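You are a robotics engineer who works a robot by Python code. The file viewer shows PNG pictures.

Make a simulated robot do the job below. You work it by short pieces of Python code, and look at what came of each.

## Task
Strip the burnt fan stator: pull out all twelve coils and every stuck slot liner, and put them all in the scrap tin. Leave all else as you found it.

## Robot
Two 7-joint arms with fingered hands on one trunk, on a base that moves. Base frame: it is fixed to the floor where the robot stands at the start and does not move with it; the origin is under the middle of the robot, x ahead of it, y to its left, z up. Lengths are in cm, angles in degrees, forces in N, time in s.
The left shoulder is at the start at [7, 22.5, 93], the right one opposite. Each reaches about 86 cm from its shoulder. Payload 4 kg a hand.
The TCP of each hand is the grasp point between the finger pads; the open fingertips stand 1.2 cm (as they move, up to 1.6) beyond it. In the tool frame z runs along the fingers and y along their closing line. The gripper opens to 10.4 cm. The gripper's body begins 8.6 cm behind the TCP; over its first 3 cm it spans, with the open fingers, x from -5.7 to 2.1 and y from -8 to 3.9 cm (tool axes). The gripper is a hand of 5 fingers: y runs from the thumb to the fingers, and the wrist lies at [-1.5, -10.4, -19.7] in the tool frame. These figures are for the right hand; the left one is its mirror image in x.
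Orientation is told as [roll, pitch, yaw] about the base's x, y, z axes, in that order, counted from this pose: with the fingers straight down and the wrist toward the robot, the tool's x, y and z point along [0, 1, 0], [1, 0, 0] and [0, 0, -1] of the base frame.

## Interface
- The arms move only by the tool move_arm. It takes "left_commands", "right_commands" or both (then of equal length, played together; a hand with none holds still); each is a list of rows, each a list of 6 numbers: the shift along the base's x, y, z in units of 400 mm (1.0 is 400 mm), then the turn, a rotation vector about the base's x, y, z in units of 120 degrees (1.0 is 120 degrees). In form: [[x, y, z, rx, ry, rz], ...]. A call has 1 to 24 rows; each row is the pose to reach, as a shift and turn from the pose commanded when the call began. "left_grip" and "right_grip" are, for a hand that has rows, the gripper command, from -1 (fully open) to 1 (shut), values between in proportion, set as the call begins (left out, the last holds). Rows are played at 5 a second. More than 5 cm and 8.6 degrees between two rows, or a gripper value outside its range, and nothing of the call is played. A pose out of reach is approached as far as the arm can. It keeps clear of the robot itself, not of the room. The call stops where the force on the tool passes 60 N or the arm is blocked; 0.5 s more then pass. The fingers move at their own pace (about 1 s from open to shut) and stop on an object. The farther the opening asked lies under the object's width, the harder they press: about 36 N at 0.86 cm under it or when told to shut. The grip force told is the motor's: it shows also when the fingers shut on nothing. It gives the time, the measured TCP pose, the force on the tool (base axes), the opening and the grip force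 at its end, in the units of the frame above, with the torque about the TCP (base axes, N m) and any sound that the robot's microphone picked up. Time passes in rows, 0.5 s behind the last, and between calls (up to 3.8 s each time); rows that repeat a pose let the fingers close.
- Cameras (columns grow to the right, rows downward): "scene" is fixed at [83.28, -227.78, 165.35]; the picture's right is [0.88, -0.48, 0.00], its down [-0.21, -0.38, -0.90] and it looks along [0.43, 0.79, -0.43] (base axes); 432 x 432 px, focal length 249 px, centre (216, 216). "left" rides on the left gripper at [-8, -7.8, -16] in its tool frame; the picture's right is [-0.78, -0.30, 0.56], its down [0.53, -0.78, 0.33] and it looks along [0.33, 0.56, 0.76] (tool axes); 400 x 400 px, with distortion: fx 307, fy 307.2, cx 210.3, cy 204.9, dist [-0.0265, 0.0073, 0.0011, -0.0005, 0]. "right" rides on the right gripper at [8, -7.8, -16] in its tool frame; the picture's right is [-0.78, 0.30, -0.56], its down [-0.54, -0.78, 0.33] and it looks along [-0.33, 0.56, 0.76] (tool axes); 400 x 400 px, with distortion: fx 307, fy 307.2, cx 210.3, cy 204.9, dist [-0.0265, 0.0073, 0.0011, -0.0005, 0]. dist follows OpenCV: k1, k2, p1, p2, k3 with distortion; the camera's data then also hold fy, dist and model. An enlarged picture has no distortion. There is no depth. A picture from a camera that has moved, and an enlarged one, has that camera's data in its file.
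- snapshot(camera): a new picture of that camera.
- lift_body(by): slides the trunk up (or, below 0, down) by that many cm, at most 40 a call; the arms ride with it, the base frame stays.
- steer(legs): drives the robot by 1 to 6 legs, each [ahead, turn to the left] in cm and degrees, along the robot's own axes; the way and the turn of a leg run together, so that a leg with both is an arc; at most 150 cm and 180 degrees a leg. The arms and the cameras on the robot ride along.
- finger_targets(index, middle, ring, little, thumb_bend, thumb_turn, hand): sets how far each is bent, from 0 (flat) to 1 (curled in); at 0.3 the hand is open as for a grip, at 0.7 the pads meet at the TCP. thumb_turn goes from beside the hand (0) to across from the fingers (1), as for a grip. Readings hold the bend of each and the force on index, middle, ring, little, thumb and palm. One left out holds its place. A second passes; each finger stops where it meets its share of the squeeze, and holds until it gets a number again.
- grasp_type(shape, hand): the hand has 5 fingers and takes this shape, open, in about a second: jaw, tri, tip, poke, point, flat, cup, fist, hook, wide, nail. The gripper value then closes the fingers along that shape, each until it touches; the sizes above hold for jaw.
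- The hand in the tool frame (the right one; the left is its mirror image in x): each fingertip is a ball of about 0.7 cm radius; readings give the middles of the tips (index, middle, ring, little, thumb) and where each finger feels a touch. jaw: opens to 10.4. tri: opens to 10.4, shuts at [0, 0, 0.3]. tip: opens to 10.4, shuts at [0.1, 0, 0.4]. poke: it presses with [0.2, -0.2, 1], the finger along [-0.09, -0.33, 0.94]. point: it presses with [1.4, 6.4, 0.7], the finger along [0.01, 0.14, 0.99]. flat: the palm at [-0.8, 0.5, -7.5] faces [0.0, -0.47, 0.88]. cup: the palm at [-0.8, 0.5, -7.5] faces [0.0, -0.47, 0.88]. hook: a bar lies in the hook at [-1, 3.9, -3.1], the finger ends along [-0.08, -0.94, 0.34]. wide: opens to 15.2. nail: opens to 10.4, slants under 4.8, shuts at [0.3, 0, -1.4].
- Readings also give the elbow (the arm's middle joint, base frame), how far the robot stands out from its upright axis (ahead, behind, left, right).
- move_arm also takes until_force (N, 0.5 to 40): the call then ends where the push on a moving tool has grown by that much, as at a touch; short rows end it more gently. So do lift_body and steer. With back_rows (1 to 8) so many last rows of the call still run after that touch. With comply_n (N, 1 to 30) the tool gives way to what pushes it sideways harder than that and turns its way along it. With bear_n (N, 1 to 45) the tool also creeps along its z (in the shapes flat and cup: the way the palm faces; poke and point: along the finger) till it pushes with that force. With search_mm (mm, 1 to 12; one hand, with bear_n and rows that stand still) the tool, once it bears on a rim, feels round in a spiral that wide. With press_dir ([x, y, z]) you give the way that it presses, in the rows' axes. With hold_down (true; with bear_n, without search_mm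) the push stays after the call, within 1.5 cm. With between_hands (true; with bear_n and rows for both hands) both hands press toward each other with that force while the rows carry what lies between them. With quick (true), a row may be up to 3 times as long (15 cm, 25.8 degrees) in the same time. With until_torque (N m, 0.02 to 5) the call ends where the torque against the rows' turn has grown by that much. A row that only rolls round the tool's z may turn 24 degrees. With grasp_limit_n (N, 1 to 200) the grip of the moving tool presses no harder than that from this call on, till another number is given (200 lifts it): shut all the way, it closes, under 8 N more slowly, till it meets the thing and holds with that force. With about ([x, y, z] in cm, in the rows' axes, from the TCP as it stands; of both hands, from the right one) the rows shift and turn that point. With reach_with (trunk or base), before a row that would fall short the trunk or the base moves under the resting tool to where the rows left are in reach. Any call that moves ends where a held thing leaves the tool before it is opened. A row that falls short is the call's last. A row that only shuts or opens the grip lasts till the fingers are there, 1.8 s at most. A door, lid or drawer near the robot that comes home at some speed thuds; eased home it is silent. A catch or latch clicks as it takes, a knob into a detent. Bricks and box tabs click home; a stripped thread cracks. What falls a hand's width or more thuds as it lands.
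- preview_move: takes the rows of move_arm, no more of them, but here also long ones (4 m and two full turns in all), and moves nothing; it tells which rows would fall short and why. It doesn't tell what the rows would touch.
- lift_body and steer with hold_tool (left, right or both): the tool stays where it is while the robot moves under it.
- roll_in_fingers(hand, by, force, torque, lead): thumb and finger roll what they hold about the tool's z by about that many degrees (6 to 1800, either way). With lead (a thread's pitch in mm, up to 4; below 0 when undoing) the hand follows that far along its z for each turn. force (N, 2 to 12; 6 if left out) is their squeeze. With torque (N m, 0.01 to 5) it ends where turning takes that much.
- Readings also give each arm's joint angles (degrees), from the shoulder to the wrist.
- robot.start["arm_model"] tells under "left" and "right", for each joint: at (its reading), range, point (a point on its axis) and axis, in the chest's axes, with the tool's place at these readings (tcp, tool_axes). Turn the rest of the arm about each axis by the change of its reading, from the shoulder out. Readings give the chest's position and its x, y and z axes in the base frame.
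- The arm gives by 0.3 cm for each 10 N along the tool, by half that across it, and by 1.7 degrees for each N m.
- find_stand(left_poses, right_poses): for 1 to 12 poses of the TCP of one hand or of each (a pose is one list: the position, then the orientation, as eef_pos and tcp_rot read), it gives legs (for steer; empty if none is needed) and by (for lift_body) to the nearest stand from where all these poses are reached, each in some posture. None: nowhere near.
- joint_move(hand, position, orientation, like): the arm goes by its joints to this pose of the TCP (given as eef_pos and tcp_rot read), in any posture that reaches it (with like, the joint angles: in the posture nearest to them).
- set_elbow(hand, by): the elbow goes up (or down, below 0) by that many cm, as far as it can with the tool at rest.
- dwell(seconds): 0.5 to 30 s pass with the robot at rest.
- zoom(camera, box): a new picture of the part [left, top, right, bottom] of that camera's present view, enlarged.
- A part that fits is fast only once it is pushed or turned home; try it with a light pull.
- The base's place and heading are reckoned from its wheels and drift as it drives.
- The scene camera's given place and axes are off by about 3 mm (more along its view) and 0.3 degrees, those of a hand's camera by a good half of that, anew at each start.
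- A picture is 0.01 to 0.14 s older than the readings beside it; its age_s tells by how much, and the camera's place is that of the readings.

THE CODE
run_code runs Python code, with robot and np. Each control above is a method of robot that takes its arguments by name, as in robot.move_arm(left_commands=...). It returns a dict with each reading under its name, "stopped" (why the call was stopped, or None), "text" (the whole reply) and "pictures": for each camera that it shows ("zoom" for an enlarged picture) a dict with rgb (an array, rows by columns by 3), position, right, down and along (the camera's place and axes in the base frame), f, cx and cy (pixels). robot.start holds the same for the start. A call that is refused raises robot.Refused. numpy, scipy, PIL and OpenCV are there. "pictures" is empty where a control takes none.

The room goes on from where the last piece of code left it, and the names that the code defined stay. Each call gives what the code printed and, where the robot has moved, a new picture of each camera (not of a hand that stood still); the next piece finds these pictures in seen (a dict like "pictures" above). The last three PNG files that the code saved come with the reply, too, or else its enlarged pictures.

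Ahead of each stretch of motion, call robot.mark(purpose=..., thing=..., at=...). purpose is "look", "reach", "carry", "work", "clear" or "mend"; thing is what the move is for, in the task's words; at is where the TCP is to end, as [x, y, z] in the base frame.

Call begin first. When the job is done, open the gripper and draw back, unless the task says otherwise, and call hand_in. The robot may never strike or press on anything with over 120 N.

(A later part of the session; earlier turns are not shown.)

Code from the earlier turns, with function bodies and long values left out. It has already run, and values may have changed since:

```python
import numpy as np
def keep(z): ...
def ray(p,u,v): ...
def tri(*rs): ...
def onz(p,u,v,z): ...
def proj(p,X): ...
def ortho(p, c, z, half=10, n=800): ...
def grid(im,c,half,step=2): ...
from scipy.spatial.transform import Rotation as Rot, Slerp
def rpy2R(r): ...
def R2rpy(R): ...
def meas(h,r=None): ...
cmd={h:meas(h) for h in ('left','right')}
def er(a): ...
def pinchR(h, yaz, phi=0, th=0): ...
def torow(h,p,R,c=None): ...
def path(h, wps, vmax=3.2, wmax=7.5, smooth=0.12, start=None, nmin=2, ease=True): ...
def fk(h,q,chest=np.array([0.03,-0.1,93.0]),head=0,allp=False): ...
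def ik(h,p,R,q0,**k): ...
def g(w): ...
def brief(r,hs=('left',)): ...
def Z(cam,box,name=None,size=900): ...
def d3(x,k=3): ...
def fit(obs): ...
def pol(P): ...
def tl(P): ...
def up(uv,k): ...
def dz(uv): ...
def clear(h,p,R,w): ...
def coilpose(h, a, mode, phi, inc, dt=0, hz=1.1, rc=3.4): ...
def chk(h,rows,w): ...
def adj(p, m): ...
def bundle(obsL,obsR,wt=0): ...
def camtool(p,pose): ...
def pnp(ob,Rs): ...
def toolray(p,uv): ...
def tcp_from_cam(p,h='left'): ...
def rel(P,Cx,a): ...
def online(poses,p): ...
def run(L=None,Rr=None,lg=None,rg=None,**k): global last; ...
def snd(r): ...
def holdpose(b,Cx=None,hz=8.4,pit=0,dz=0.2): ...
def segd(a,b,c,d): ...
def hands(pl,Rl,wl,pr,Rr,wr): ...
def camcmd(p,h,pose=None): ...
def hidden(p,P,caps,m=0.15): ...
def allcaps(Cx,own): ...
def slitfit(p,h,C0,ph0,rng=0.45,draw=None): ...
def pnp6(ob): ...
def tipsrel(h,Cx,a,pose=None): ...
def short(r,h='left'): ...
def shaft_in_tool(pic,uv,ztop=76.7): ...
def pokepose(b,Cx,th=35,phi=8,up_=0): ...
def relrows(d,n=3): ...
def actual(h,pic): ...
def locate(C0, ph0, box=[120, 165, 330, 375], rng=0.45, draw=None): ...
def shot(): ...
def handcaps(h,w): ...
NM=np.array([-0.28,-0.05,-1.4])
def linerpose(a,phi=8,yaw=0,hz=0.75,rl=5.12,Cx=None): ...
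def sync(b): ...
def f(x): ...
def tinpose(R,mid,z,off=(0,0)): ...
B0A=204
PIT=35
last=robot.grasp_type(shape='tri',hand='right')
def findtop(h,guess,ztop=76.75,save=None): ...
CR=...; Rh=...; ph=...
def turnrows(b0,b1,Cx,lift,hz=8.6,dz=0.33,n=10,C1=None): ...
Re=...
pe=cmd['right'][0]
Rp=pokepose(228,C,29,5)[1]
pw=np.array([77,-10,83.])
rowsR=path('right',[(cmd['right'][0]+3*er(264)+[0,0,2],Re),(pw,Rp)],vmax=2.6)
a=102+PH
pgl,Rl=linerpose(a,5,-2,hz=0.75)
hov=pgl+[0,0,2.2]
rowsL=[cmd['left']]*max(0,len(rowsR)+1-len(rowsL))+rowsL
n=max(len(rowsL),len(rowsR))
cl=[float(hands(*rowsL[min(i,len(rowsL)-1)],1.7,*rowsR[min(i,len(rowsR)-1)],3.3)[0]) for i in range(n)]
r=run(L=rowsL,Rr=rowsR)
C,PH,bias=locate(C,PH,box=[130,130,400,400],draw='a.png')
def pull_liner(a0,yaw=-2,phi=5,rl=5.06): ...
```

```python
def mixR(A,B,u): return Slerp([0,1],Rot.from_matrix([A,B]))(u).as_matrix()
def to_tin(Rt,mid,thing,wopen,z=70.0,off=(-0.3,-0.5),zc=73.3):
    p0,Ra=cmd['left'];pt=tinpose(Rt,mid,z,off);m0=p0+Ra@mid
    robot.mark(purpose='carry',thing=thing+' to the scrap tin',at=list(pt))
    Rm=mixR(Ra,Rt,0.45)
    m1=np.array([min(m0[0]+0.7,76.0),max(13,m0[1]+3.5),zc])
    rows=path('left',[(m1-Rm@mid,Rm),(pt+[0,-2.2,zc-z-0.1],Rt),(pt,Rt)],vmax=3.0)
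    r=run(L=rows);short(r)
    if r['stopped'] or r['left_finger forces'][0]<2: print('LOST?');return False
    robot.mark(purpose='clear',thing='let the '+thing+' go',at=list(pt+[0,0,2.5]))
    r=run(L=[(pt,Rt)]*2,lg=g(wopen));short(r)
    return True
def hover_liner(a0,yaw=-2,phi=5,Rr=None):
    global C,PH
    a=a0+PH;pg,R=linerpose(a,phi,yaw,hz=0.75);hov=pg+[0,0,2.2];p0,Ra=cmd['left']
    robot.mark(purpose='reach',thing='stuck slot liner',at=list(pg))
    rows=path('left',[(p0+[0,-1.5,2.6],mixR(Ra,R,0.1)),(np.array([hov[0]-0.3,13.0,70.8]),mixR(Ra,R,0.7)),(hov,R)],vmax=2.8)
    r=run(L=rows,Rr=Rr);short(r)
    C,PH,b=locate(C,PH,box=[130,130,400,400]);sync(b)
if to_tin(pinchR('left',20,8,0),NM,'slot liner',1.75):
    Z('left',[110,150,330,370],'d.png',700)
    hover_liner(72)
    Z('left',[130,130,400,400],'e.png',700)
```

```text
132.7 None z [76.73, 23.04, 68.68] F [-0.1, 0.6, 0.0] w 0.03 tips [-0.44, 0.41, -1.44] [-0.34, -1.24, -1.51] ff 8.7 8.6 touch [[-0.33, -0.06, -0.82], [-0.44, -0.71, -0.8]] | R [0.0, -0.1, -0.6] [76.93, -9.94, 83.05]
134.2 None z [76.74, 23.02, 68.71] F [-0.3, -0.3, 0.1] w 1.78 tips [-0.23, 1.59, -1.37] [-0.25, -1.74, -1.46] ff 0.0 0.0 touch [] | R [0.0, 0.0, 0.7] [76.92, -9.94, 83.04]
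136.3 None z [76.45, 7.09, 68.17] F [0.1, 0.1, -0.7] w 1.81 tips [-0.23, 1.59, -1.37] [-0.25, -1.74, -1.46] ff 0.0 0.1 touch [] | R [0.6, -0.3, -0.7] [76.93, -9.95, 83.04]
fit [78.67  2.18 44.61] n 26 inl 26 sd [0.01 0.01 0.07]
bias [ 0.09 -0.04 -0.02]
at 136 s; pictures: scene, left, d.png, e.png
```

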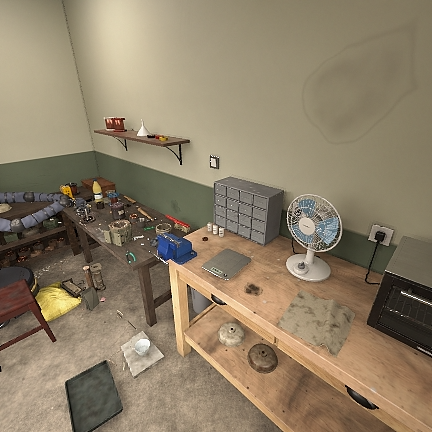

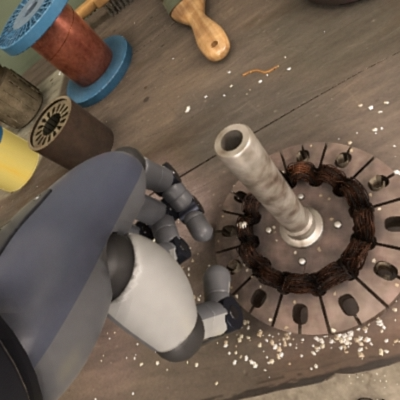

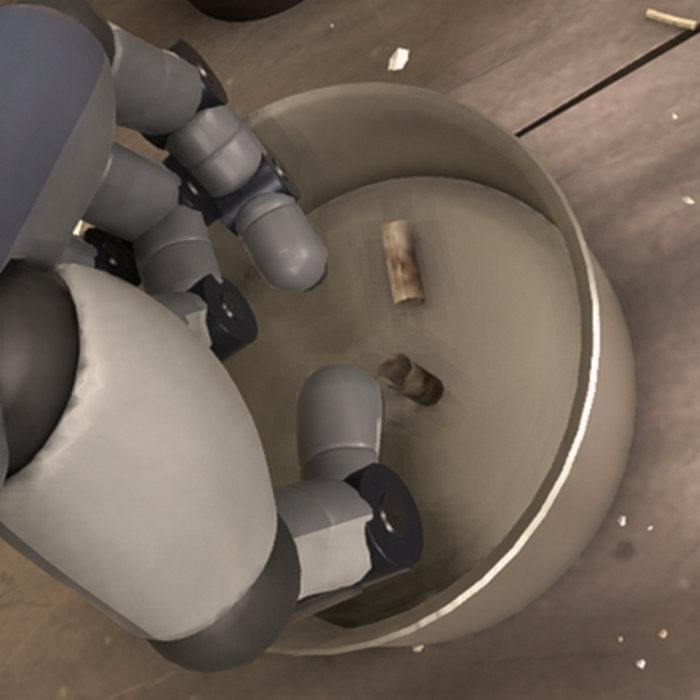

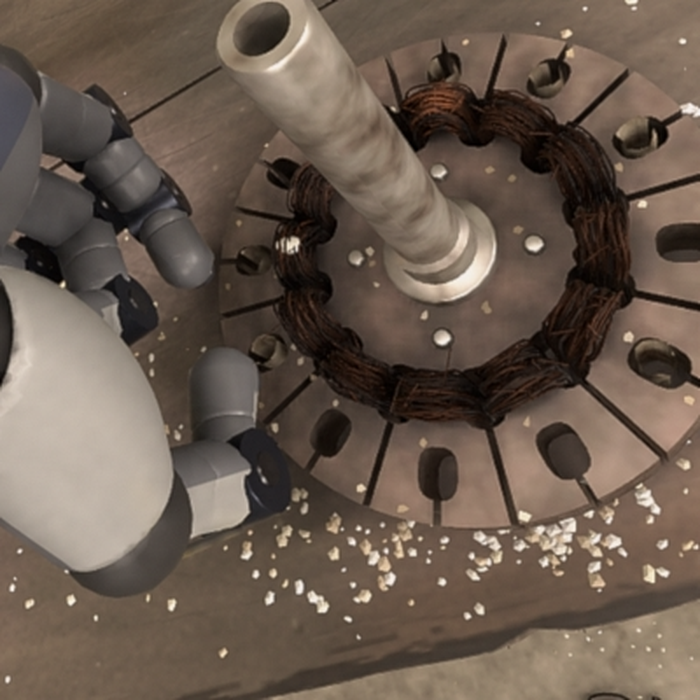

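```python
NM=np.array([-0.28,0.05,-1.4])
ok=pull_liner(72);print(ok)
if ok:
    to_tin(pinchR('left',15,20,0),NM,'slot liner',1.75,z=70.4)
    Z('left',[110,150,330,370],'d.png',700)
```

```text
137.6 None z [76.32, 6.86, 66.08] F [-0.1, 0.8, 1.8] w 1.81 tips [-0.23, 1.59, -1.37] [-0.25, -1.74, -1.46] ff 2.4 0.0 touch [[-0.52, 2.39, -1.03]] | R [-0.3, 0.4, -0.6] [76.9, -9.94, 83.08]
139.5 None z [76.26, 6.88, 66.21] F [1.3, 2.1, 7.2] w 0.38 tips [-0.39, 0.71, -1.37] [-0.26, -0.94, -1.67] ff 10.8 2.9 touch [[-0.4, 2.61, -1.23], [-0.36, -0.37, -1.14]] | R [1.1, -0.7, -0.4] [76.91, -9.85, 83.1]
5.4
141.0 stopped in row 6 (left hand): the held thing left the tool; the comman z [76.21, 6.74, 66.66] F [-0.4, 0.4, -0.3] w 0.02 tips [-0.49, 0.26, -1.46] [-0.31, -0.74, -1.55] ff 0.0 0.0 touch [] | R [0.1, -0.4, 0.6] [76.93, -10.0, 83.04]
False
at 141 s; pictures: scene, left, a.png, b.png, c.png
```

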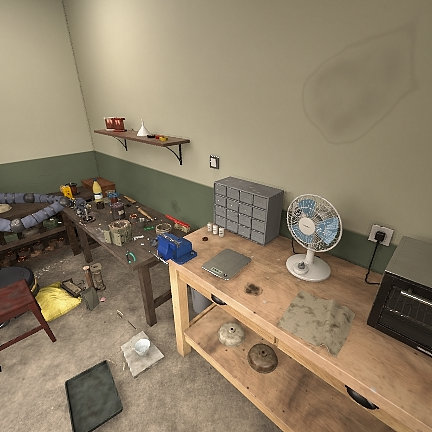

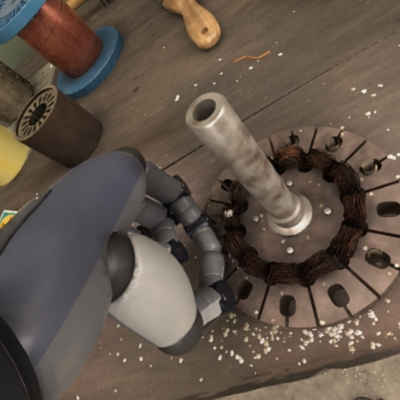

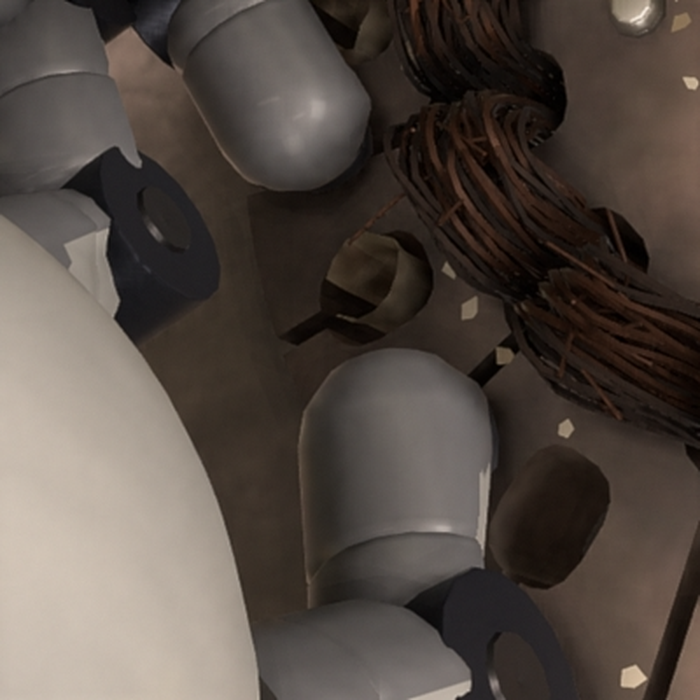

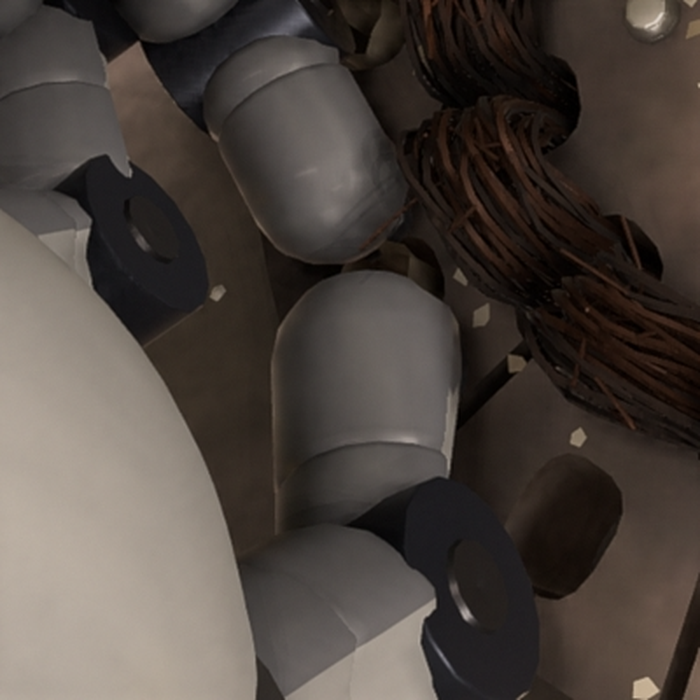

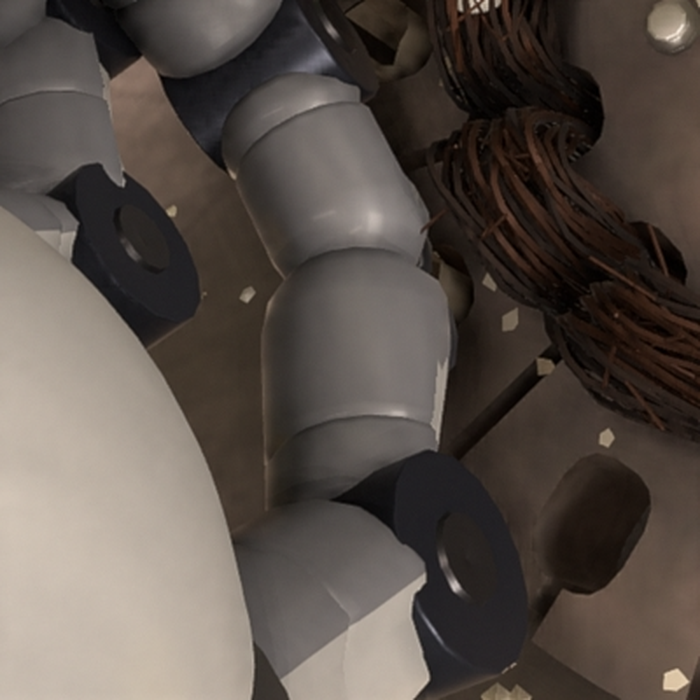

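```python
print([k for k in last.keys()])
p=Z('left',[100,100,400,400],'a.png',900)
p=Z('left',[160,215,260,315],'b.png',800)
p=Z('right',[0,0,400,400],'c.png',800)
```

```text
['stopped', 'text', 't', 'left_eef_pos', 'left_tcp_rot', 'left_wrist_force', 'left_ft_torque', 'left_grip_width', 'left_grip_force', 'left_shape', 'left_bend', 'left_finger forces', 'left_fingertips', 'left_joint angles', 'left_elbow', 'right_eef_pos', 'right_tcp_rot', 'right_wrist_force', 'right_ft_torque', 'right_grip_width', 'right_grip_force', 'right_shape', 'right_bend', 'right_finger forces', 'right_fingertips', 'right_joint angles', 'right_elbow', "left joints allow a turn about the tool's z of", 'trunk travel left (down, up)', 'robot x, y, heading', 'stands out', 'chest position', 'chest axes', 'stopped in row 6 (left hand)', 'pictures']
at 141 s; pictures: a.png, b.png, c.png
```

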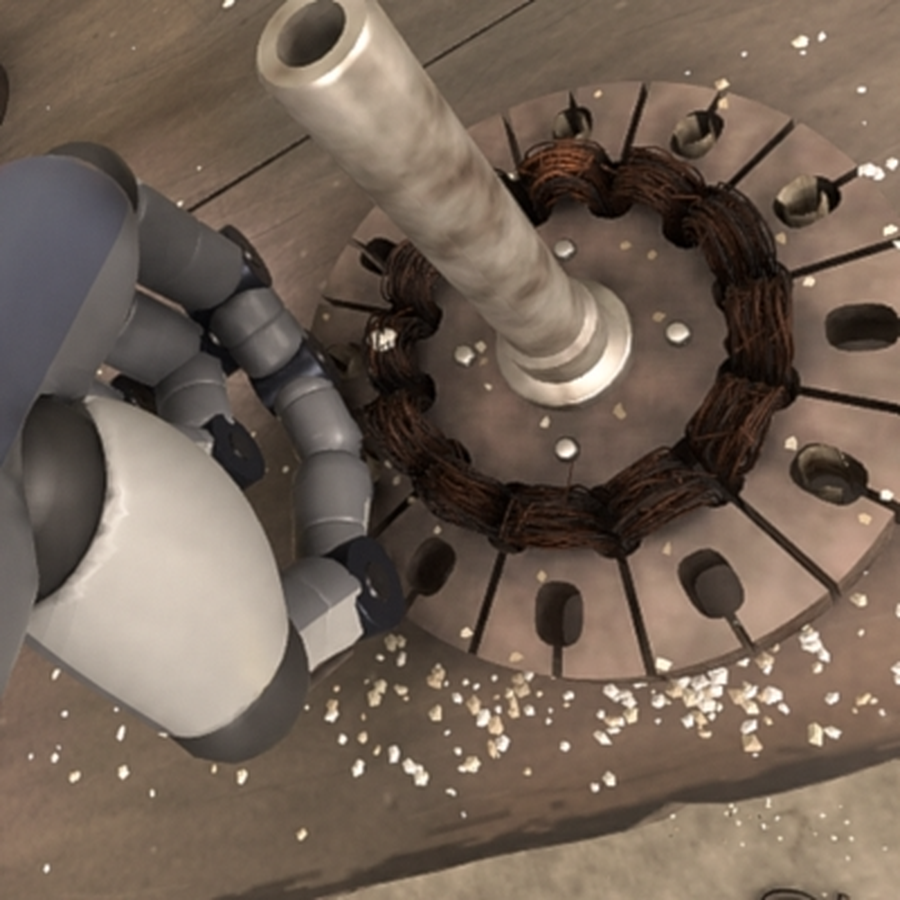

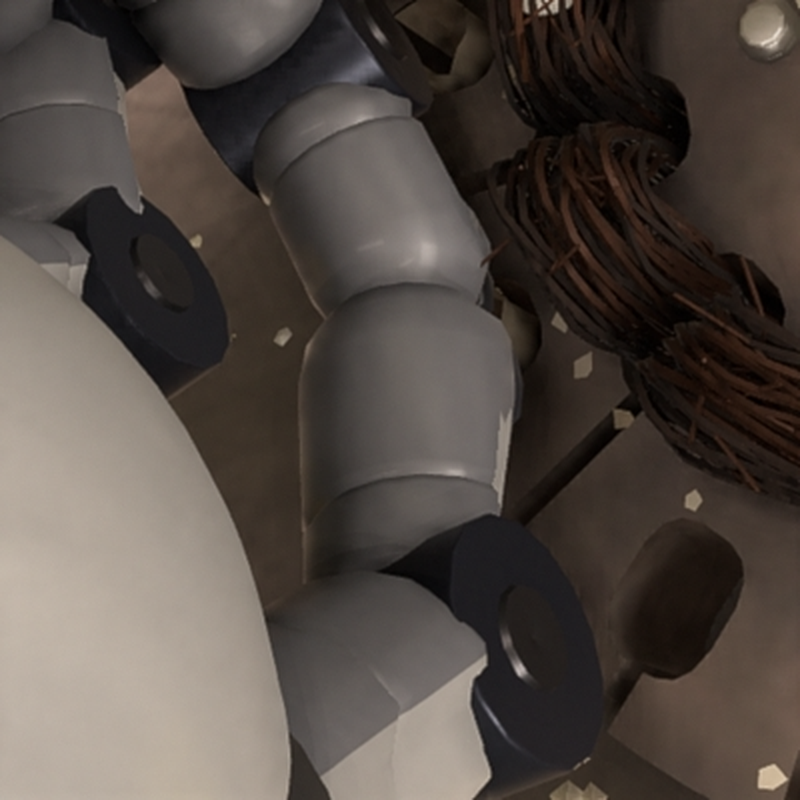

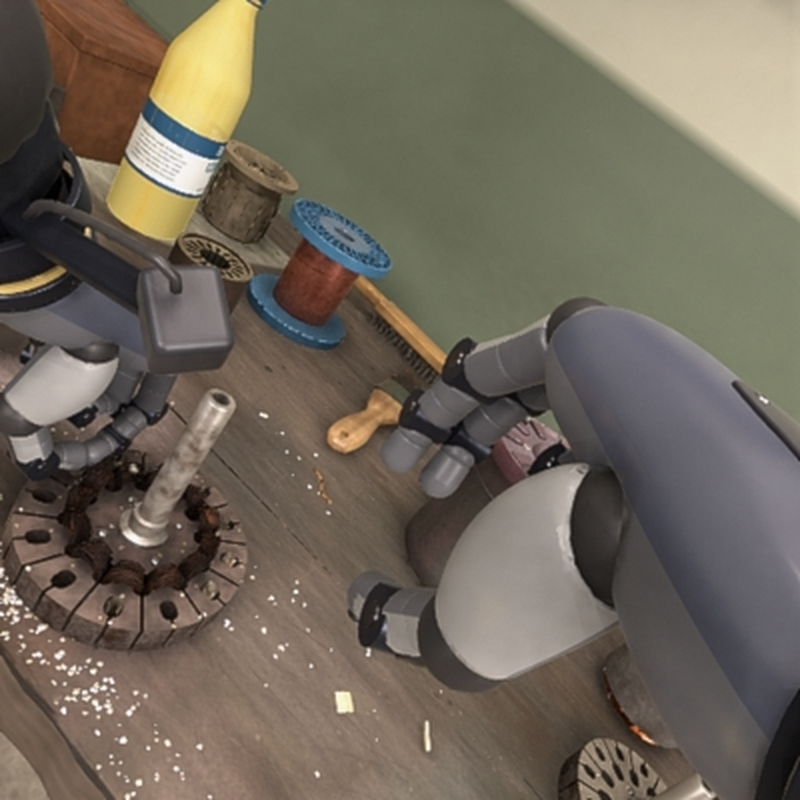

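```python
s=robot.snapshot(camera='scene')['pictures']['scene']
print(proj(s,C))
u,v=proj(s,C)[0]
p=Z('scene',[u-50,v-50,u+50,v+50],'a.png',1000)
p=Z('right',[130,150,290,310],'b.png',900)
p=Z('right',[0,170,140,330],'c.png',900)
```

```text
[[ 88.71556841 218.56253694]]
at 141 s; pictures: a.png, b.png, c.png
```

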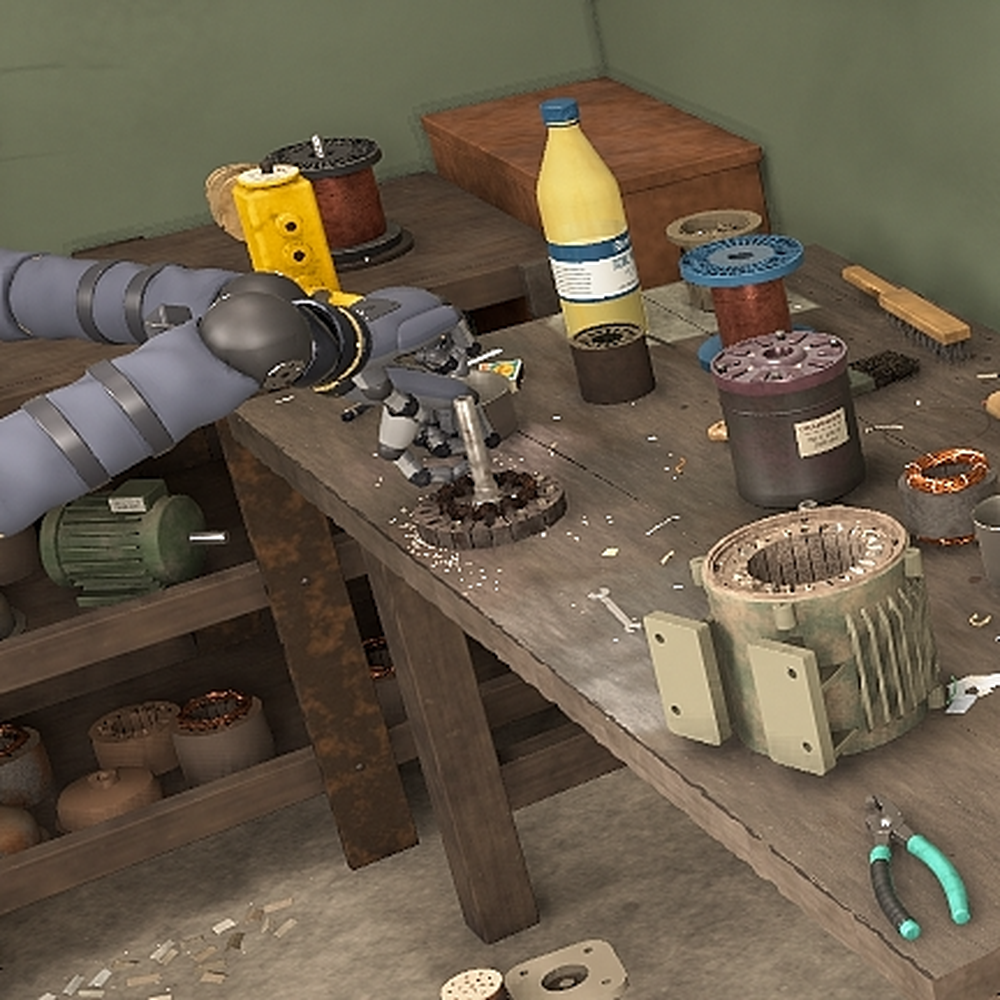

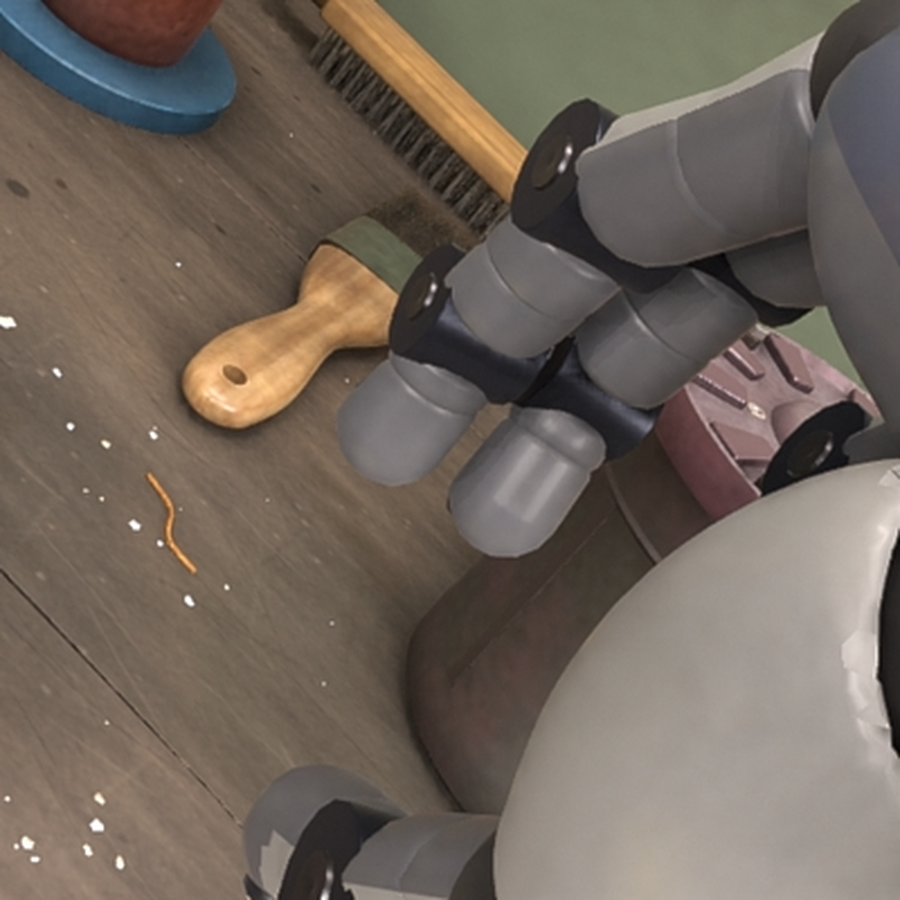

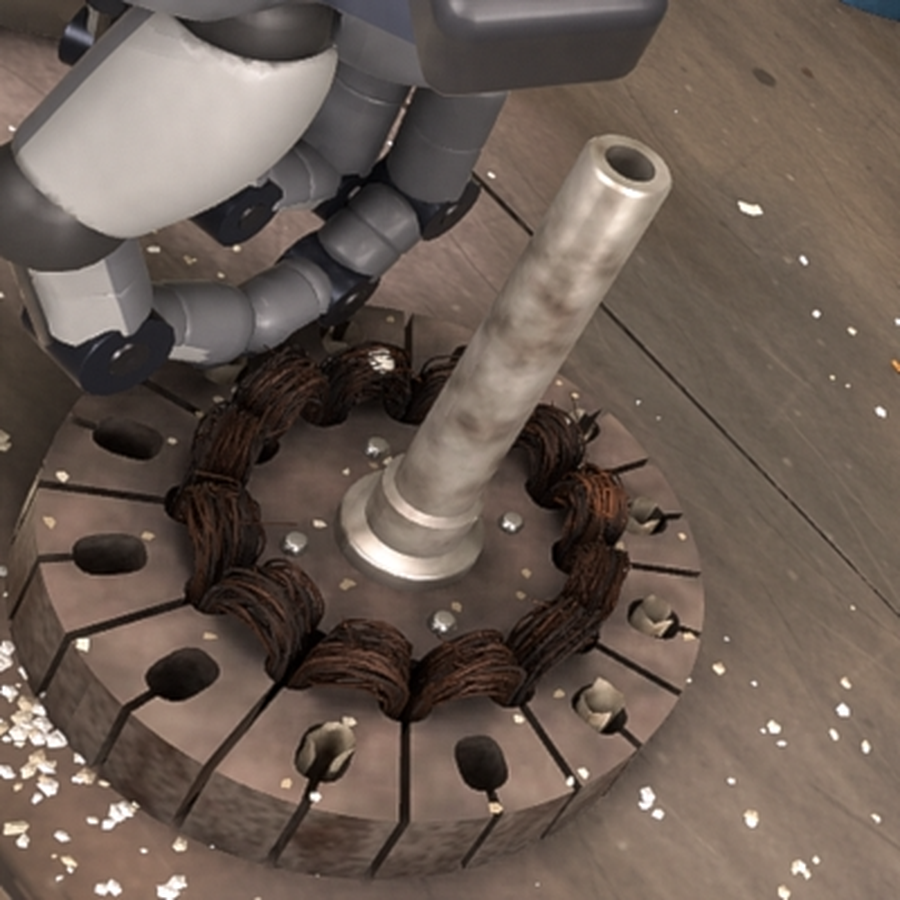

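```python
C,PH,b=locate(C,PH,box=[130,130,400,400],draw='a.png')
print(last['left_fingertips'],last['left_bend'],last['left_grip_width'])
print(robot.start['text'][:3000])
```

```text
fit [78.67  2.13 44.74] n 19 inl 19 sd [0.01 0.01 0.08]
bias [0.03 0.01 0.04]
[[-0.49, 0.26, -1.46], [0.91, -0.44, -5.33], [2.48, -0.49, -6.03], [3.61, -0.74, -6.63], [-0.31, -0.74, -1.55]] [0.77, 0.97, 0.98, 0.99, 1.0, 1.0] 0.02
t: 0.0
left_eef_pos: [54.72, 27.31, 86.82]
left_tcp_rot: [0.1, -0.1, 0.1]
left_wrist_force: [-0.7, 0.4, -0.6]
left_ft_torque: [0.0, 0.0, 0.0]
left_grip_width: 10.35
left_grip_force: 0.1
left_shape: jaw
left_bend: [0.3, 0.3, 0.3, 0.3, 0.3, 0.97]
left_finger forces: [0.0, 0.1, 0.1, 0.0, 0.0, 0.1]
left_fingertips: [[-0.56, 5.79, 0.29], [1.09, 5.88, 0.44], [2.8, 6.03, -0.01], [4.27, 5.73, -1.9], [0.0, -5.91, 0.23]]
left_joint angles: [63.3, 42.1, -24.9, 109.9, 51.9, -111.5, 34.2]
left_elbow: [30.18, 44.12, 83.51]
right_eef_pos: [56.62, -22.93, 79.28]
right_tcp_rot: [0.1, 0.0, 0.0]
right_wrist_force: [0.1, 0.8, -0.1]
right_ft_torque: [0.0, 0.01, 0.01]
right_grip_width: 10.38
right_grip_force: 0.0
right_shape: jaw
right_bend: [0.3, 0.3, 0.3, 0.3, 0.3, 0.97]
right_finger forces: [0.0, 0.1, 0.0, 0.0, 0.0, 0.0]
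right_fingertips: [[0.63, 5.83, 0.36], [-1.09, 5.92, 0.41], [-2.78, 5.85, -0.03], [-4.3, 5.72, -1.9], [0.0, -5.8, 0.2]]
right_joint angles: [68.8, 49.2, -51.4, 110.8, -125.5, 92.0, -131.7]
right_elbow: [28.66, -46.59, 85.91]
trunk travel left (down, up): [-42.5, 51.5]
robot x, y, heading: [0.25, 0.02, 0.0]
stands out: [64.2, 27.0, 52.1, 54.4]
chest position: [0.03, -0.1, 93.0]
chest axes: [[1.0, 0.0, -0.0002], [0.0, 1.0, 0.0], [0.0002, 0.0, 1.0]]
at 141 s; pictures: a.png
```

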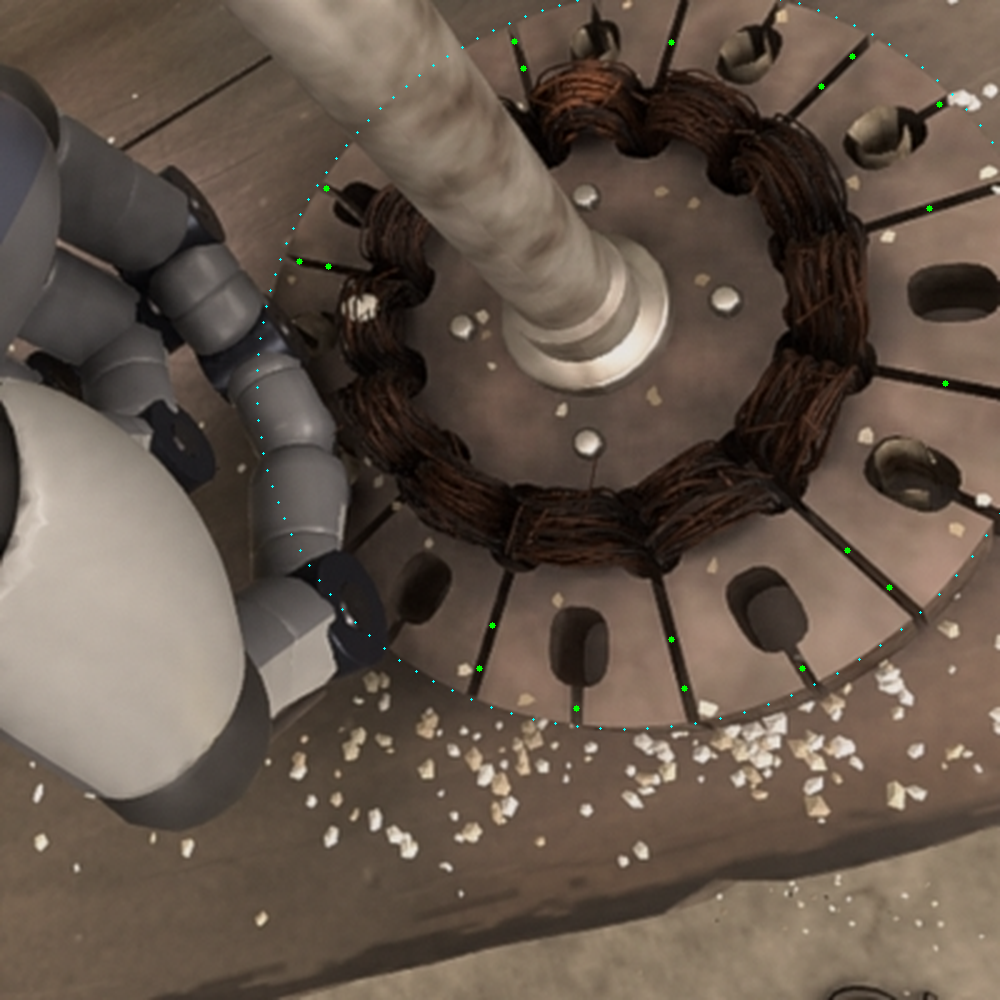

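```python
sync(b)
NM=np.array([-0.28,-0.1,-1.4])
def linerpose(a,phi=8,yaw=0,hz=0.75,rl=5.12,Cx=None,th=0):
    Cx=C if Cx is None else Cx
    R=pinchR('left',a-90+yaw,phi,th)
    return Cx+rl*er(a)+[0,0,hz]-R@NM,R
a=72+PH
pg,R=linerpose(a,5,7,hz=0.5,rl=5.1,th=2)
print(pg,R2rpy(R), 'idx knuckle',rel(pg+R@[-.3,3.25,-1.9],C,a-30), 'tips',rel(pg+R@[-.3,1.5,-1.4],C,a),rel(pg+R@[-.3,-1.6,-1.4],C,a))
print(clear('left',pg,R,1.7)[0].round(2))
robot.mark(purpose='mend',thing='take hold of the slipped slot liner again',at=list(pg))
p0=cmd['left'][0]
r=run(L=[(p0,mixR(cmd['left'][1],R,.5)),(pg+[0,0,1.2],R),(pg+[0,0,0.9],R),(pg+[0,0,0.4],R),(pg,R)],lg=g(1.7));short(r)
Z('left',[160,215,260,315],'a.png',700);Z('right',[10,205,70,265],'b.png',700)
```

```text
[76.4087279   6.89640324 65.80527823] [-5.         -2.         33.74396687] idx knuckle [ 6.44 -0.1   1.12] tips [ 5.28 -1.59  0.56] [4.9  1.49 0.45]
[3.82 3.8  4.69 4.04 3.33 3.28 4.13 4.06 5.35 4.88 4.88 4.74 7.06 6.71
 6.71 6.41 8.73 8.46 8.47 7.98 3.02 5.79 6.57]
142.4 None z [76.27, 6.97, 66.1] F [-1.2, -0.4, 5.0] w 1.76 tips [-0.3, 1.59, -1.41] [-0.22, -1.53, -1.53] ff 0.0 4.6 touch [[0.2, -1.79, -0.91]] | R [0.4, -0.5, 0.4] [76.9, -10.0, 83.12]
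at 142 s; pictures: scene, left, a.png, b.png
```

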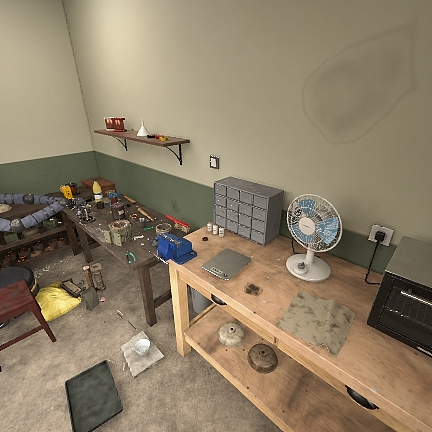

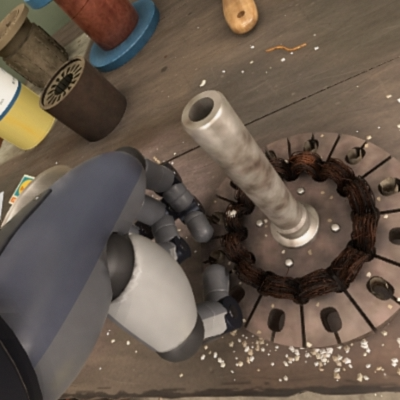

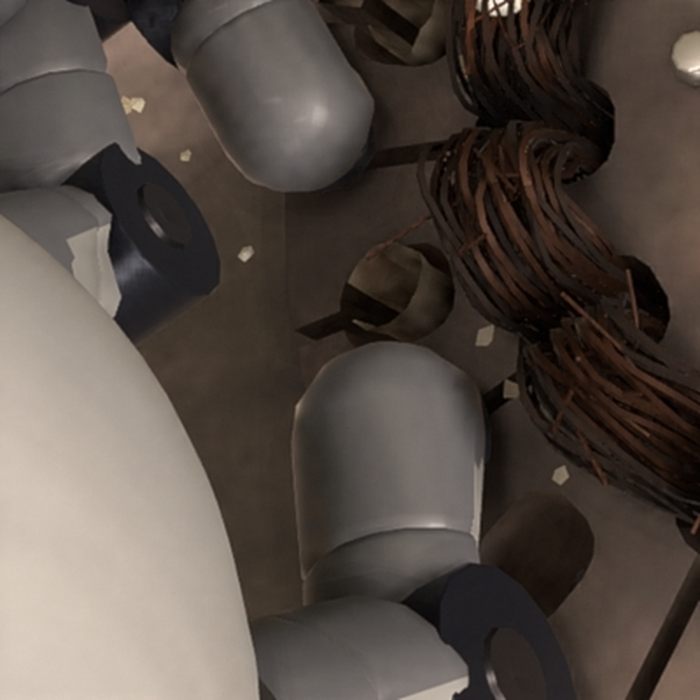

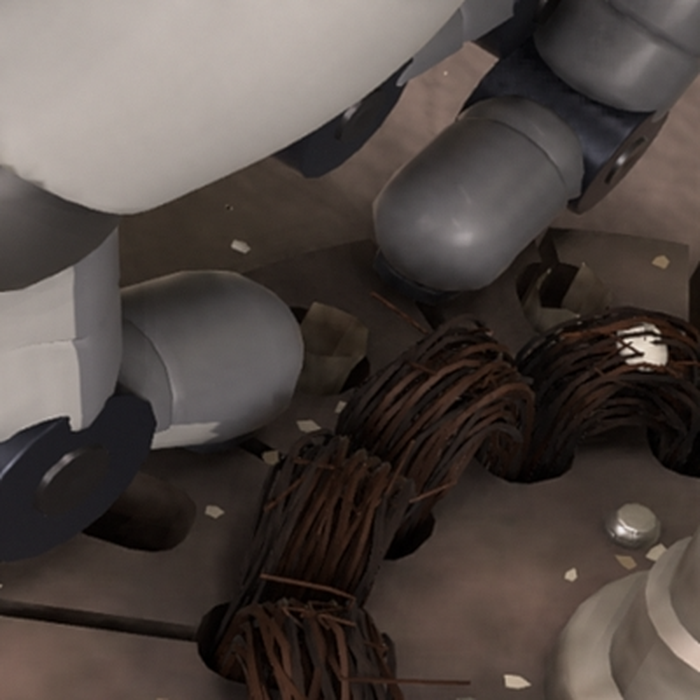

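```python
robot.mark(purpose='work',thing='pull out a stuck slot liner',at=list(pg+[0,0,3.6]))
r=run(L=[(pg-[0,0,.1],R)]+[(pg-[0,0,.2],R)]*7,lg=1,grasp_limit_n=24);short(r);print(r['left_grip_force'])
Z('left',[160,215,260,315],'a.png',700);Z('right',[10,205,70,265],'b.png',700)
```

```text
144.1 None z [76.39, 6.85, 66.0] F [0.0, 0.2, 6.7] w 0.41 tips [-0.46, 0.64, -1.38] [-0.31, -1.11, -1.54] ff 6.4 6.6 touch [[-0.4, 0.41, -0.94], [-0.1, -0.9, -1.01]] | R [0.5, 1.2, -0.3] [76.89, -9.98, 83.11]
5.3
at 144 s; pictures: scene, left, a.png, b.png
```

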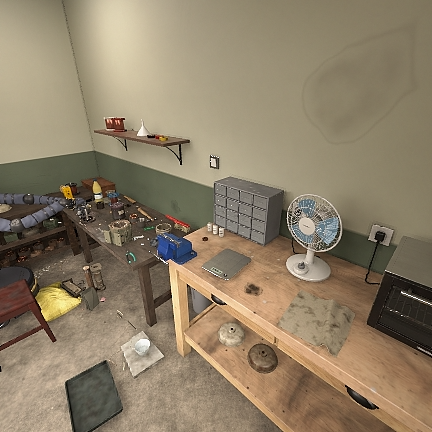

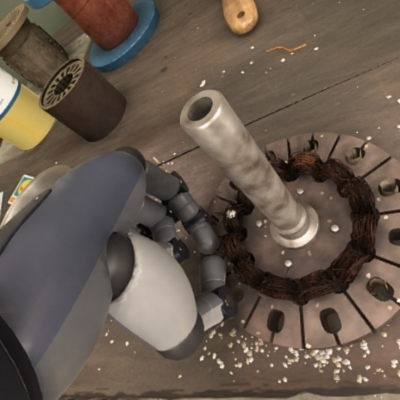

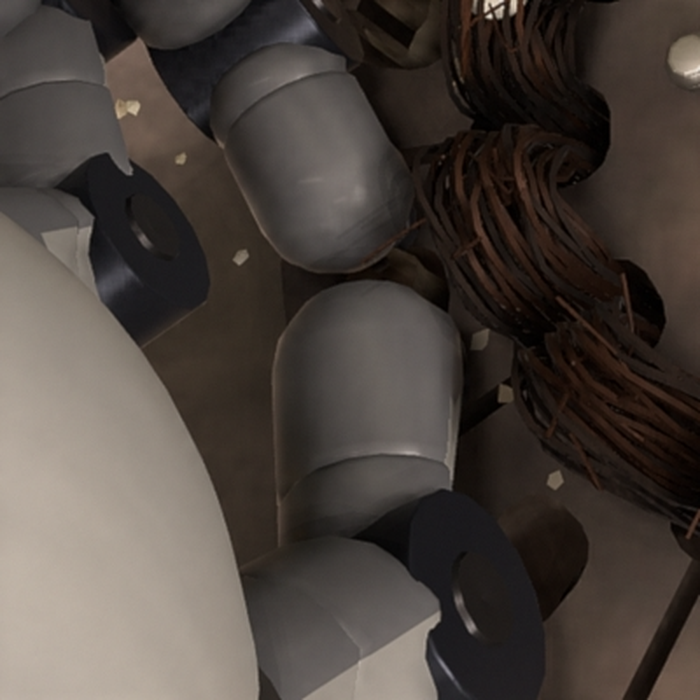

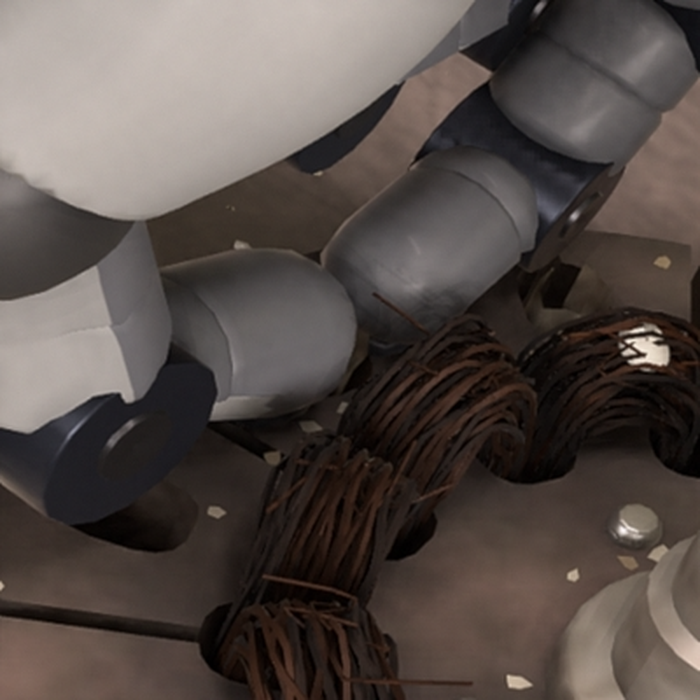

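```python
r=run(L=[(pg-[0,0,.1],R),(pg,R),(pg+[0,0,.05],R)]);short(r);print(r['left_grip_force'],r['left_bend']);print(r['text'][-600:])
```

```text
144.8 None z [76.38, 6.87, 66.02] F [-0.1, 0.4, 2.8] w 0.36 tips [-0.46, 0.64, -1.38] [-0.31, -1.11, -1.54] ff 4.9 4.8 touch [[-0.39, 0.14, -0.99], [-0.23, -0.64, -1.11]] | R [0.4, -0.6, 0.4] [76.92, -10.0, 83.08]
5.5 [0.76, 0.95, 0.97, 0.98, 0.5, 1.0]
0.96, 0.55, 1.0]
right_finger forces: [0.0, 0.1, 0.0, 0.0, 0.0, 0.0]
right_fingertips: [[0.8, 2.31, 0.4], [-0.89, 2.45, 0.29], [-2.58, -0.66, -5.47], [-3.55, -0.83, -6.12], [-0.02, -2.52, 0.23]]
right_joint angles: [77.5, 22.4, -51.9, 48.9, 99.2, -51.8, -38.7]
right_elbow: [37.46, -33.69, 87.46]
left joints allow a turn about the tool's z of: [80.0, -10.0]
trunk travel left (down, up): [-42.6, 51.4]
robot x, y, heading: [0.25, 0.02, 0.0]
stands out: [81.3, 27.0, 30.8, 41.3]
chest position: [-0.06, -0.1, 93.11]
chest axes: [[1.0, -0.0001, 0.0004], [0.0001, 1.0, 0.0001], [-0.0004, -0.0001, 1.0]]
at 145 s; pictures: scene
```

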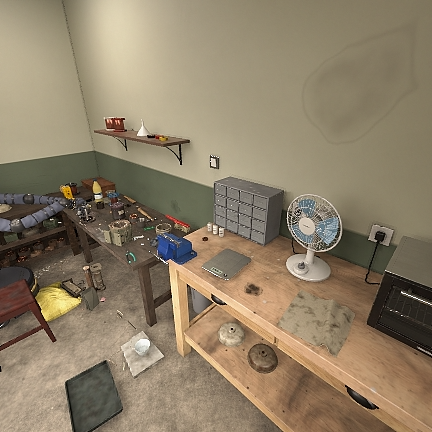

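```python
r=run(L=[(pg+[0,0,.1],R)]*4,lg=1,grasp_limit_n=30);short(r);print(r['left_grip_force'],r['left_bend']);print(r['text'][:900])
```

```text
145.7 None z [76.39, 6.87, 66.02] F [1.3, 1.0, 2.6] w 0.36 tips [-0.46, 0.64, -1.38] [-0.31, -1.11, -1.54] ff 5.6 2.5 touch [[-0.36, 0.21, -1.02], [-0.28, -0.45, -1.24]] | R [-0.8, -0.3, 0.2] [76.96, -9.87, 83.04]
4.9 [0.76, 0.95, 0.97, 0.98, 1.0, 1.0]
t: 145.7
left_eef_pos: [76.39, 6.87, 66.02]
left_tcp_rot: [-5.1, -1.8, 33.9]
left_wrist_force: [1.3, 1.0, 2.6]
left_mean force: [0.9, 1.19, 2.73]
left_ft_torque: [0.01, 0.01, -0.02]
left_grip_width: 0.36
left_grip_force: 4.9
left_shape: nail
left_bend: [0.76, 0.95, 0.97, 0.98, 1.0, 1.0]
left_finger forces: [5.6, 0.1, 0.0, 0.0, 2.5, 0.1]
left_fingertips: [[-0.46, 0.64, -1.38], [0.95, -0.36, -4.98], [2.45, -0.59, -5.86], [3.72, -0.72, -6.48], [-0.31, -1.11, -1.54]]
left_touch: [[-0.36, 0.21, -1.02], -, -, -, [-0.28, -0.45, -1.24]]
left_joint angles: [79.2, -0.1, -80.2, 37.3, 39.0, -71.9, 79.3]
left_elbow: [39.55, 20.54, 87.1]
right_eef_pos: [76.96, -9.87, 83.04]
right_tcp_rot: [4.8, -29.1, 48.0]
right_wrist_force: [-0.8, -0.3, 0.2]
right_mean force: [0.02, 0.07, -0.11]
right_ft_torque: [-0.04, 0.01, 0.02]
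right_grip_width: 3.48
right_grip_force: 0.1
right_shape: tri
right_bend: [0.58, 0.57
at 146 s; pictures: scene
```

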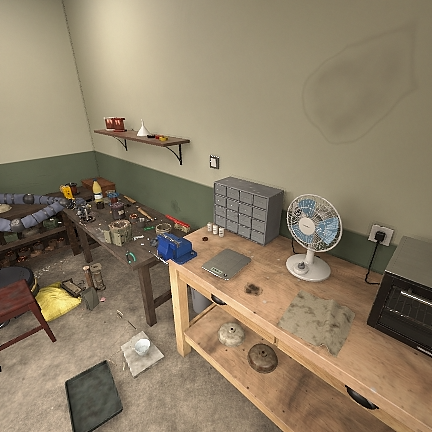

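```python
robot.mark(purpose='mend',thing='seat the pinch lower on the slot liner',at=list(pg))
pg=pg+0.12*R[:,1]*np.array([1,1,0])*0
r=run(L=[(pg-[0,0,.2],R),(pg-[0,0,.5],R)],lg=g(1.0));short(r)
r=run(L=[(pg-[0,0,.5],R)]*6,lg=1,grasp_limit_n=24);short(r);print(r['left_grip_force'])
Z('left',[160,215,260,315],'a.png',700);Z('right',[10,205,70,265],'b.png',700)
```

```text
146.6 None z [76.49, 7.02, 65.93] F [-0.8, 1.2, 8.8] w 0.97 tips [-0.55, 0.72, -1.6] [-0.31, -1.21, -1.82] ff 4.7 4.7 touch [[-0.58, 0.86, -0.9], [0.15, -1.38, -0.99]] | R [0.5, -0.3, 0.7] [76.9, -9.87, 83.05]
147.9 None z [76.47, 6.97, 65.99] F [-1.5, 1.2, 10.8] w 0.49 tips [-0.52, 0.69, -1.48] [-0.31, -1.1, -1.77] ff 7.2 8.3 touch [[-0.45, 0.45, -0.98], [-0.01, -0.91, -1.1]] | R [-0.5, -1.4, 0.4] [76.89, -9.87, 83.07]
5.4
at 148 s; pictures: scene, a.png, b.png
```

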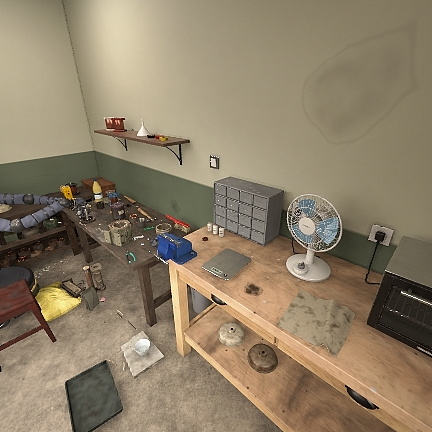

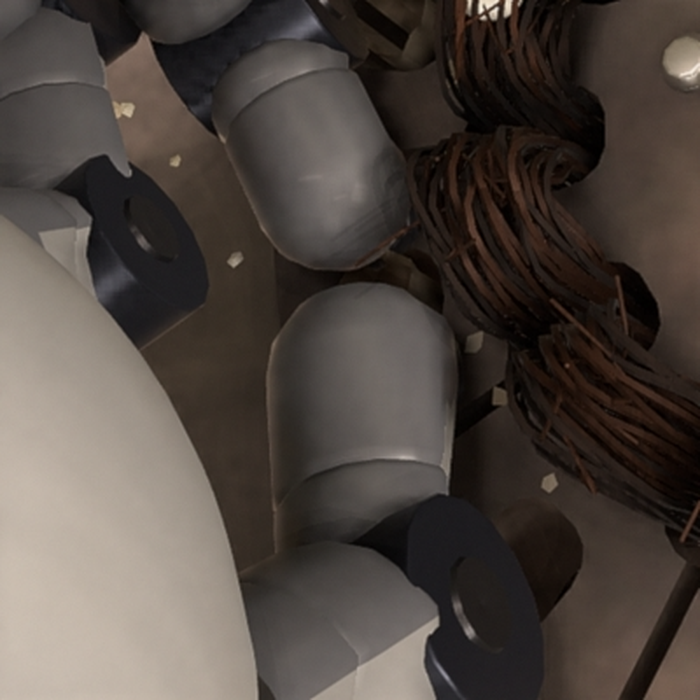

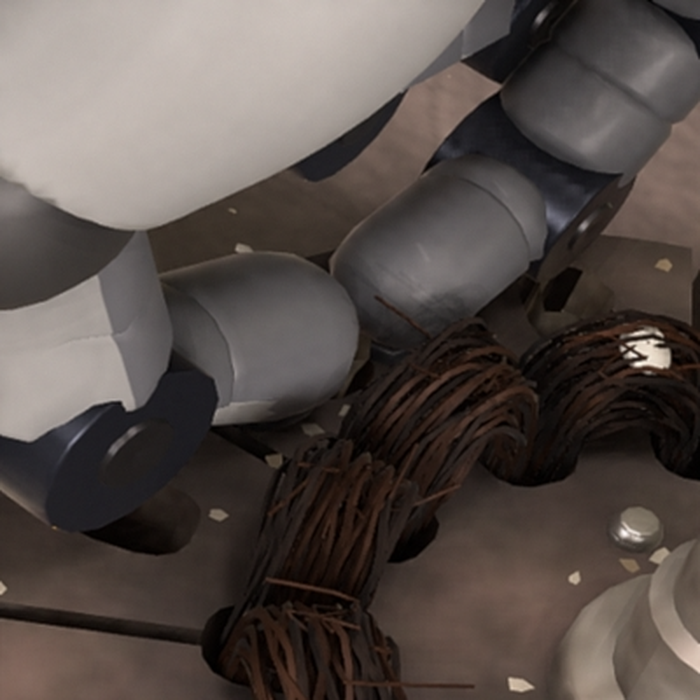

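```python
import linecache
robot.mark(purpose='work',thing='pull out a stuck slot liner',at=list(pg+[0,0,3.6]))
for zs in [(-0.1,0.25),(0.42,),(0.55,),(0.7,)]:
    r=run(L=[(pg+[0,0,z],R) for z in zs]);short(r);print(r['left_grip_force'],r['left_finger forces'])
    if r['stopped'] or r.get('heard'): break
Z('left',[160,215,260,315],'a.png',700);Z('right',[10,205,70,265],'b.png',700)
```

```text
148.7 None z [76.32, 6.9, 65.96] F [0.4, 0.7, 0.7] w 0.37 tips [-0.5, 0.64, -1.4] [-0.31, -1.07, -1.55] ff 3.7 2.5 touch [[-0.29, 0.15, -1.04], [-0.31, -0.49, -1.06]] | R [0.5, -0.1, -0.3] [76.88, -9.92, 82.92]
4.9 [3.7, 0.0, 0.0, 0.0, 2.5, 0.0]
149.4 None z [76.47, 6.88, 66.18] F [1.7, 1.1, -0.3] w 0.3 tips [-0.4, 0.71, -1.35] [-0.19, -0.97, -1.61] ff 4.3 2.5 touch [[-0.36, 0.21, -0.92], [-0.16, -0.55, -1.05]] | R [0.3, -0.1, -0.1] [76.9, -9.91, 82.89]
7.1 [4.3, 0.0, 0.0, 0.0, 2.5, 0.0]
150.1 None z [76.34, 6.99, 66.3] F [-1.0, 2.3, -1.1] w 0.03 tips [-0.38, 0.58, -1.24] [-0.18, -1.0, -1.5] ff 8.5 7.9 touch [[-0.38, 0.11, -0.78], [-0.21, -0.52, -0.81]] | R [-0.4, 0.3, 0.2] [76.91, -9.91, 82.88]
11.9 [8.5, 0.0, 0.0, 0.1, 7.9, 0.0]
150.8 None z [76.36, 6.85, 66.57] F [0.0, 0.2, 0.7] w 0.02 tips [-0.38, 0.58, -1.24] [-0.27, -0.94, -1.53] ff 14.6 13.9 touch [[-0.22, 0.15, -0.75], [-0.29, -0.52, -0.84]] | R [-0.3, -0.1, 0.3] [76.87, -9.93, 82.92]
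heard pop
10.9 [14.6, 0.0, 0.0, 0.1, 13.9, 0.0]
at 151 s; pictures: scene, left, a.png, b.png
```

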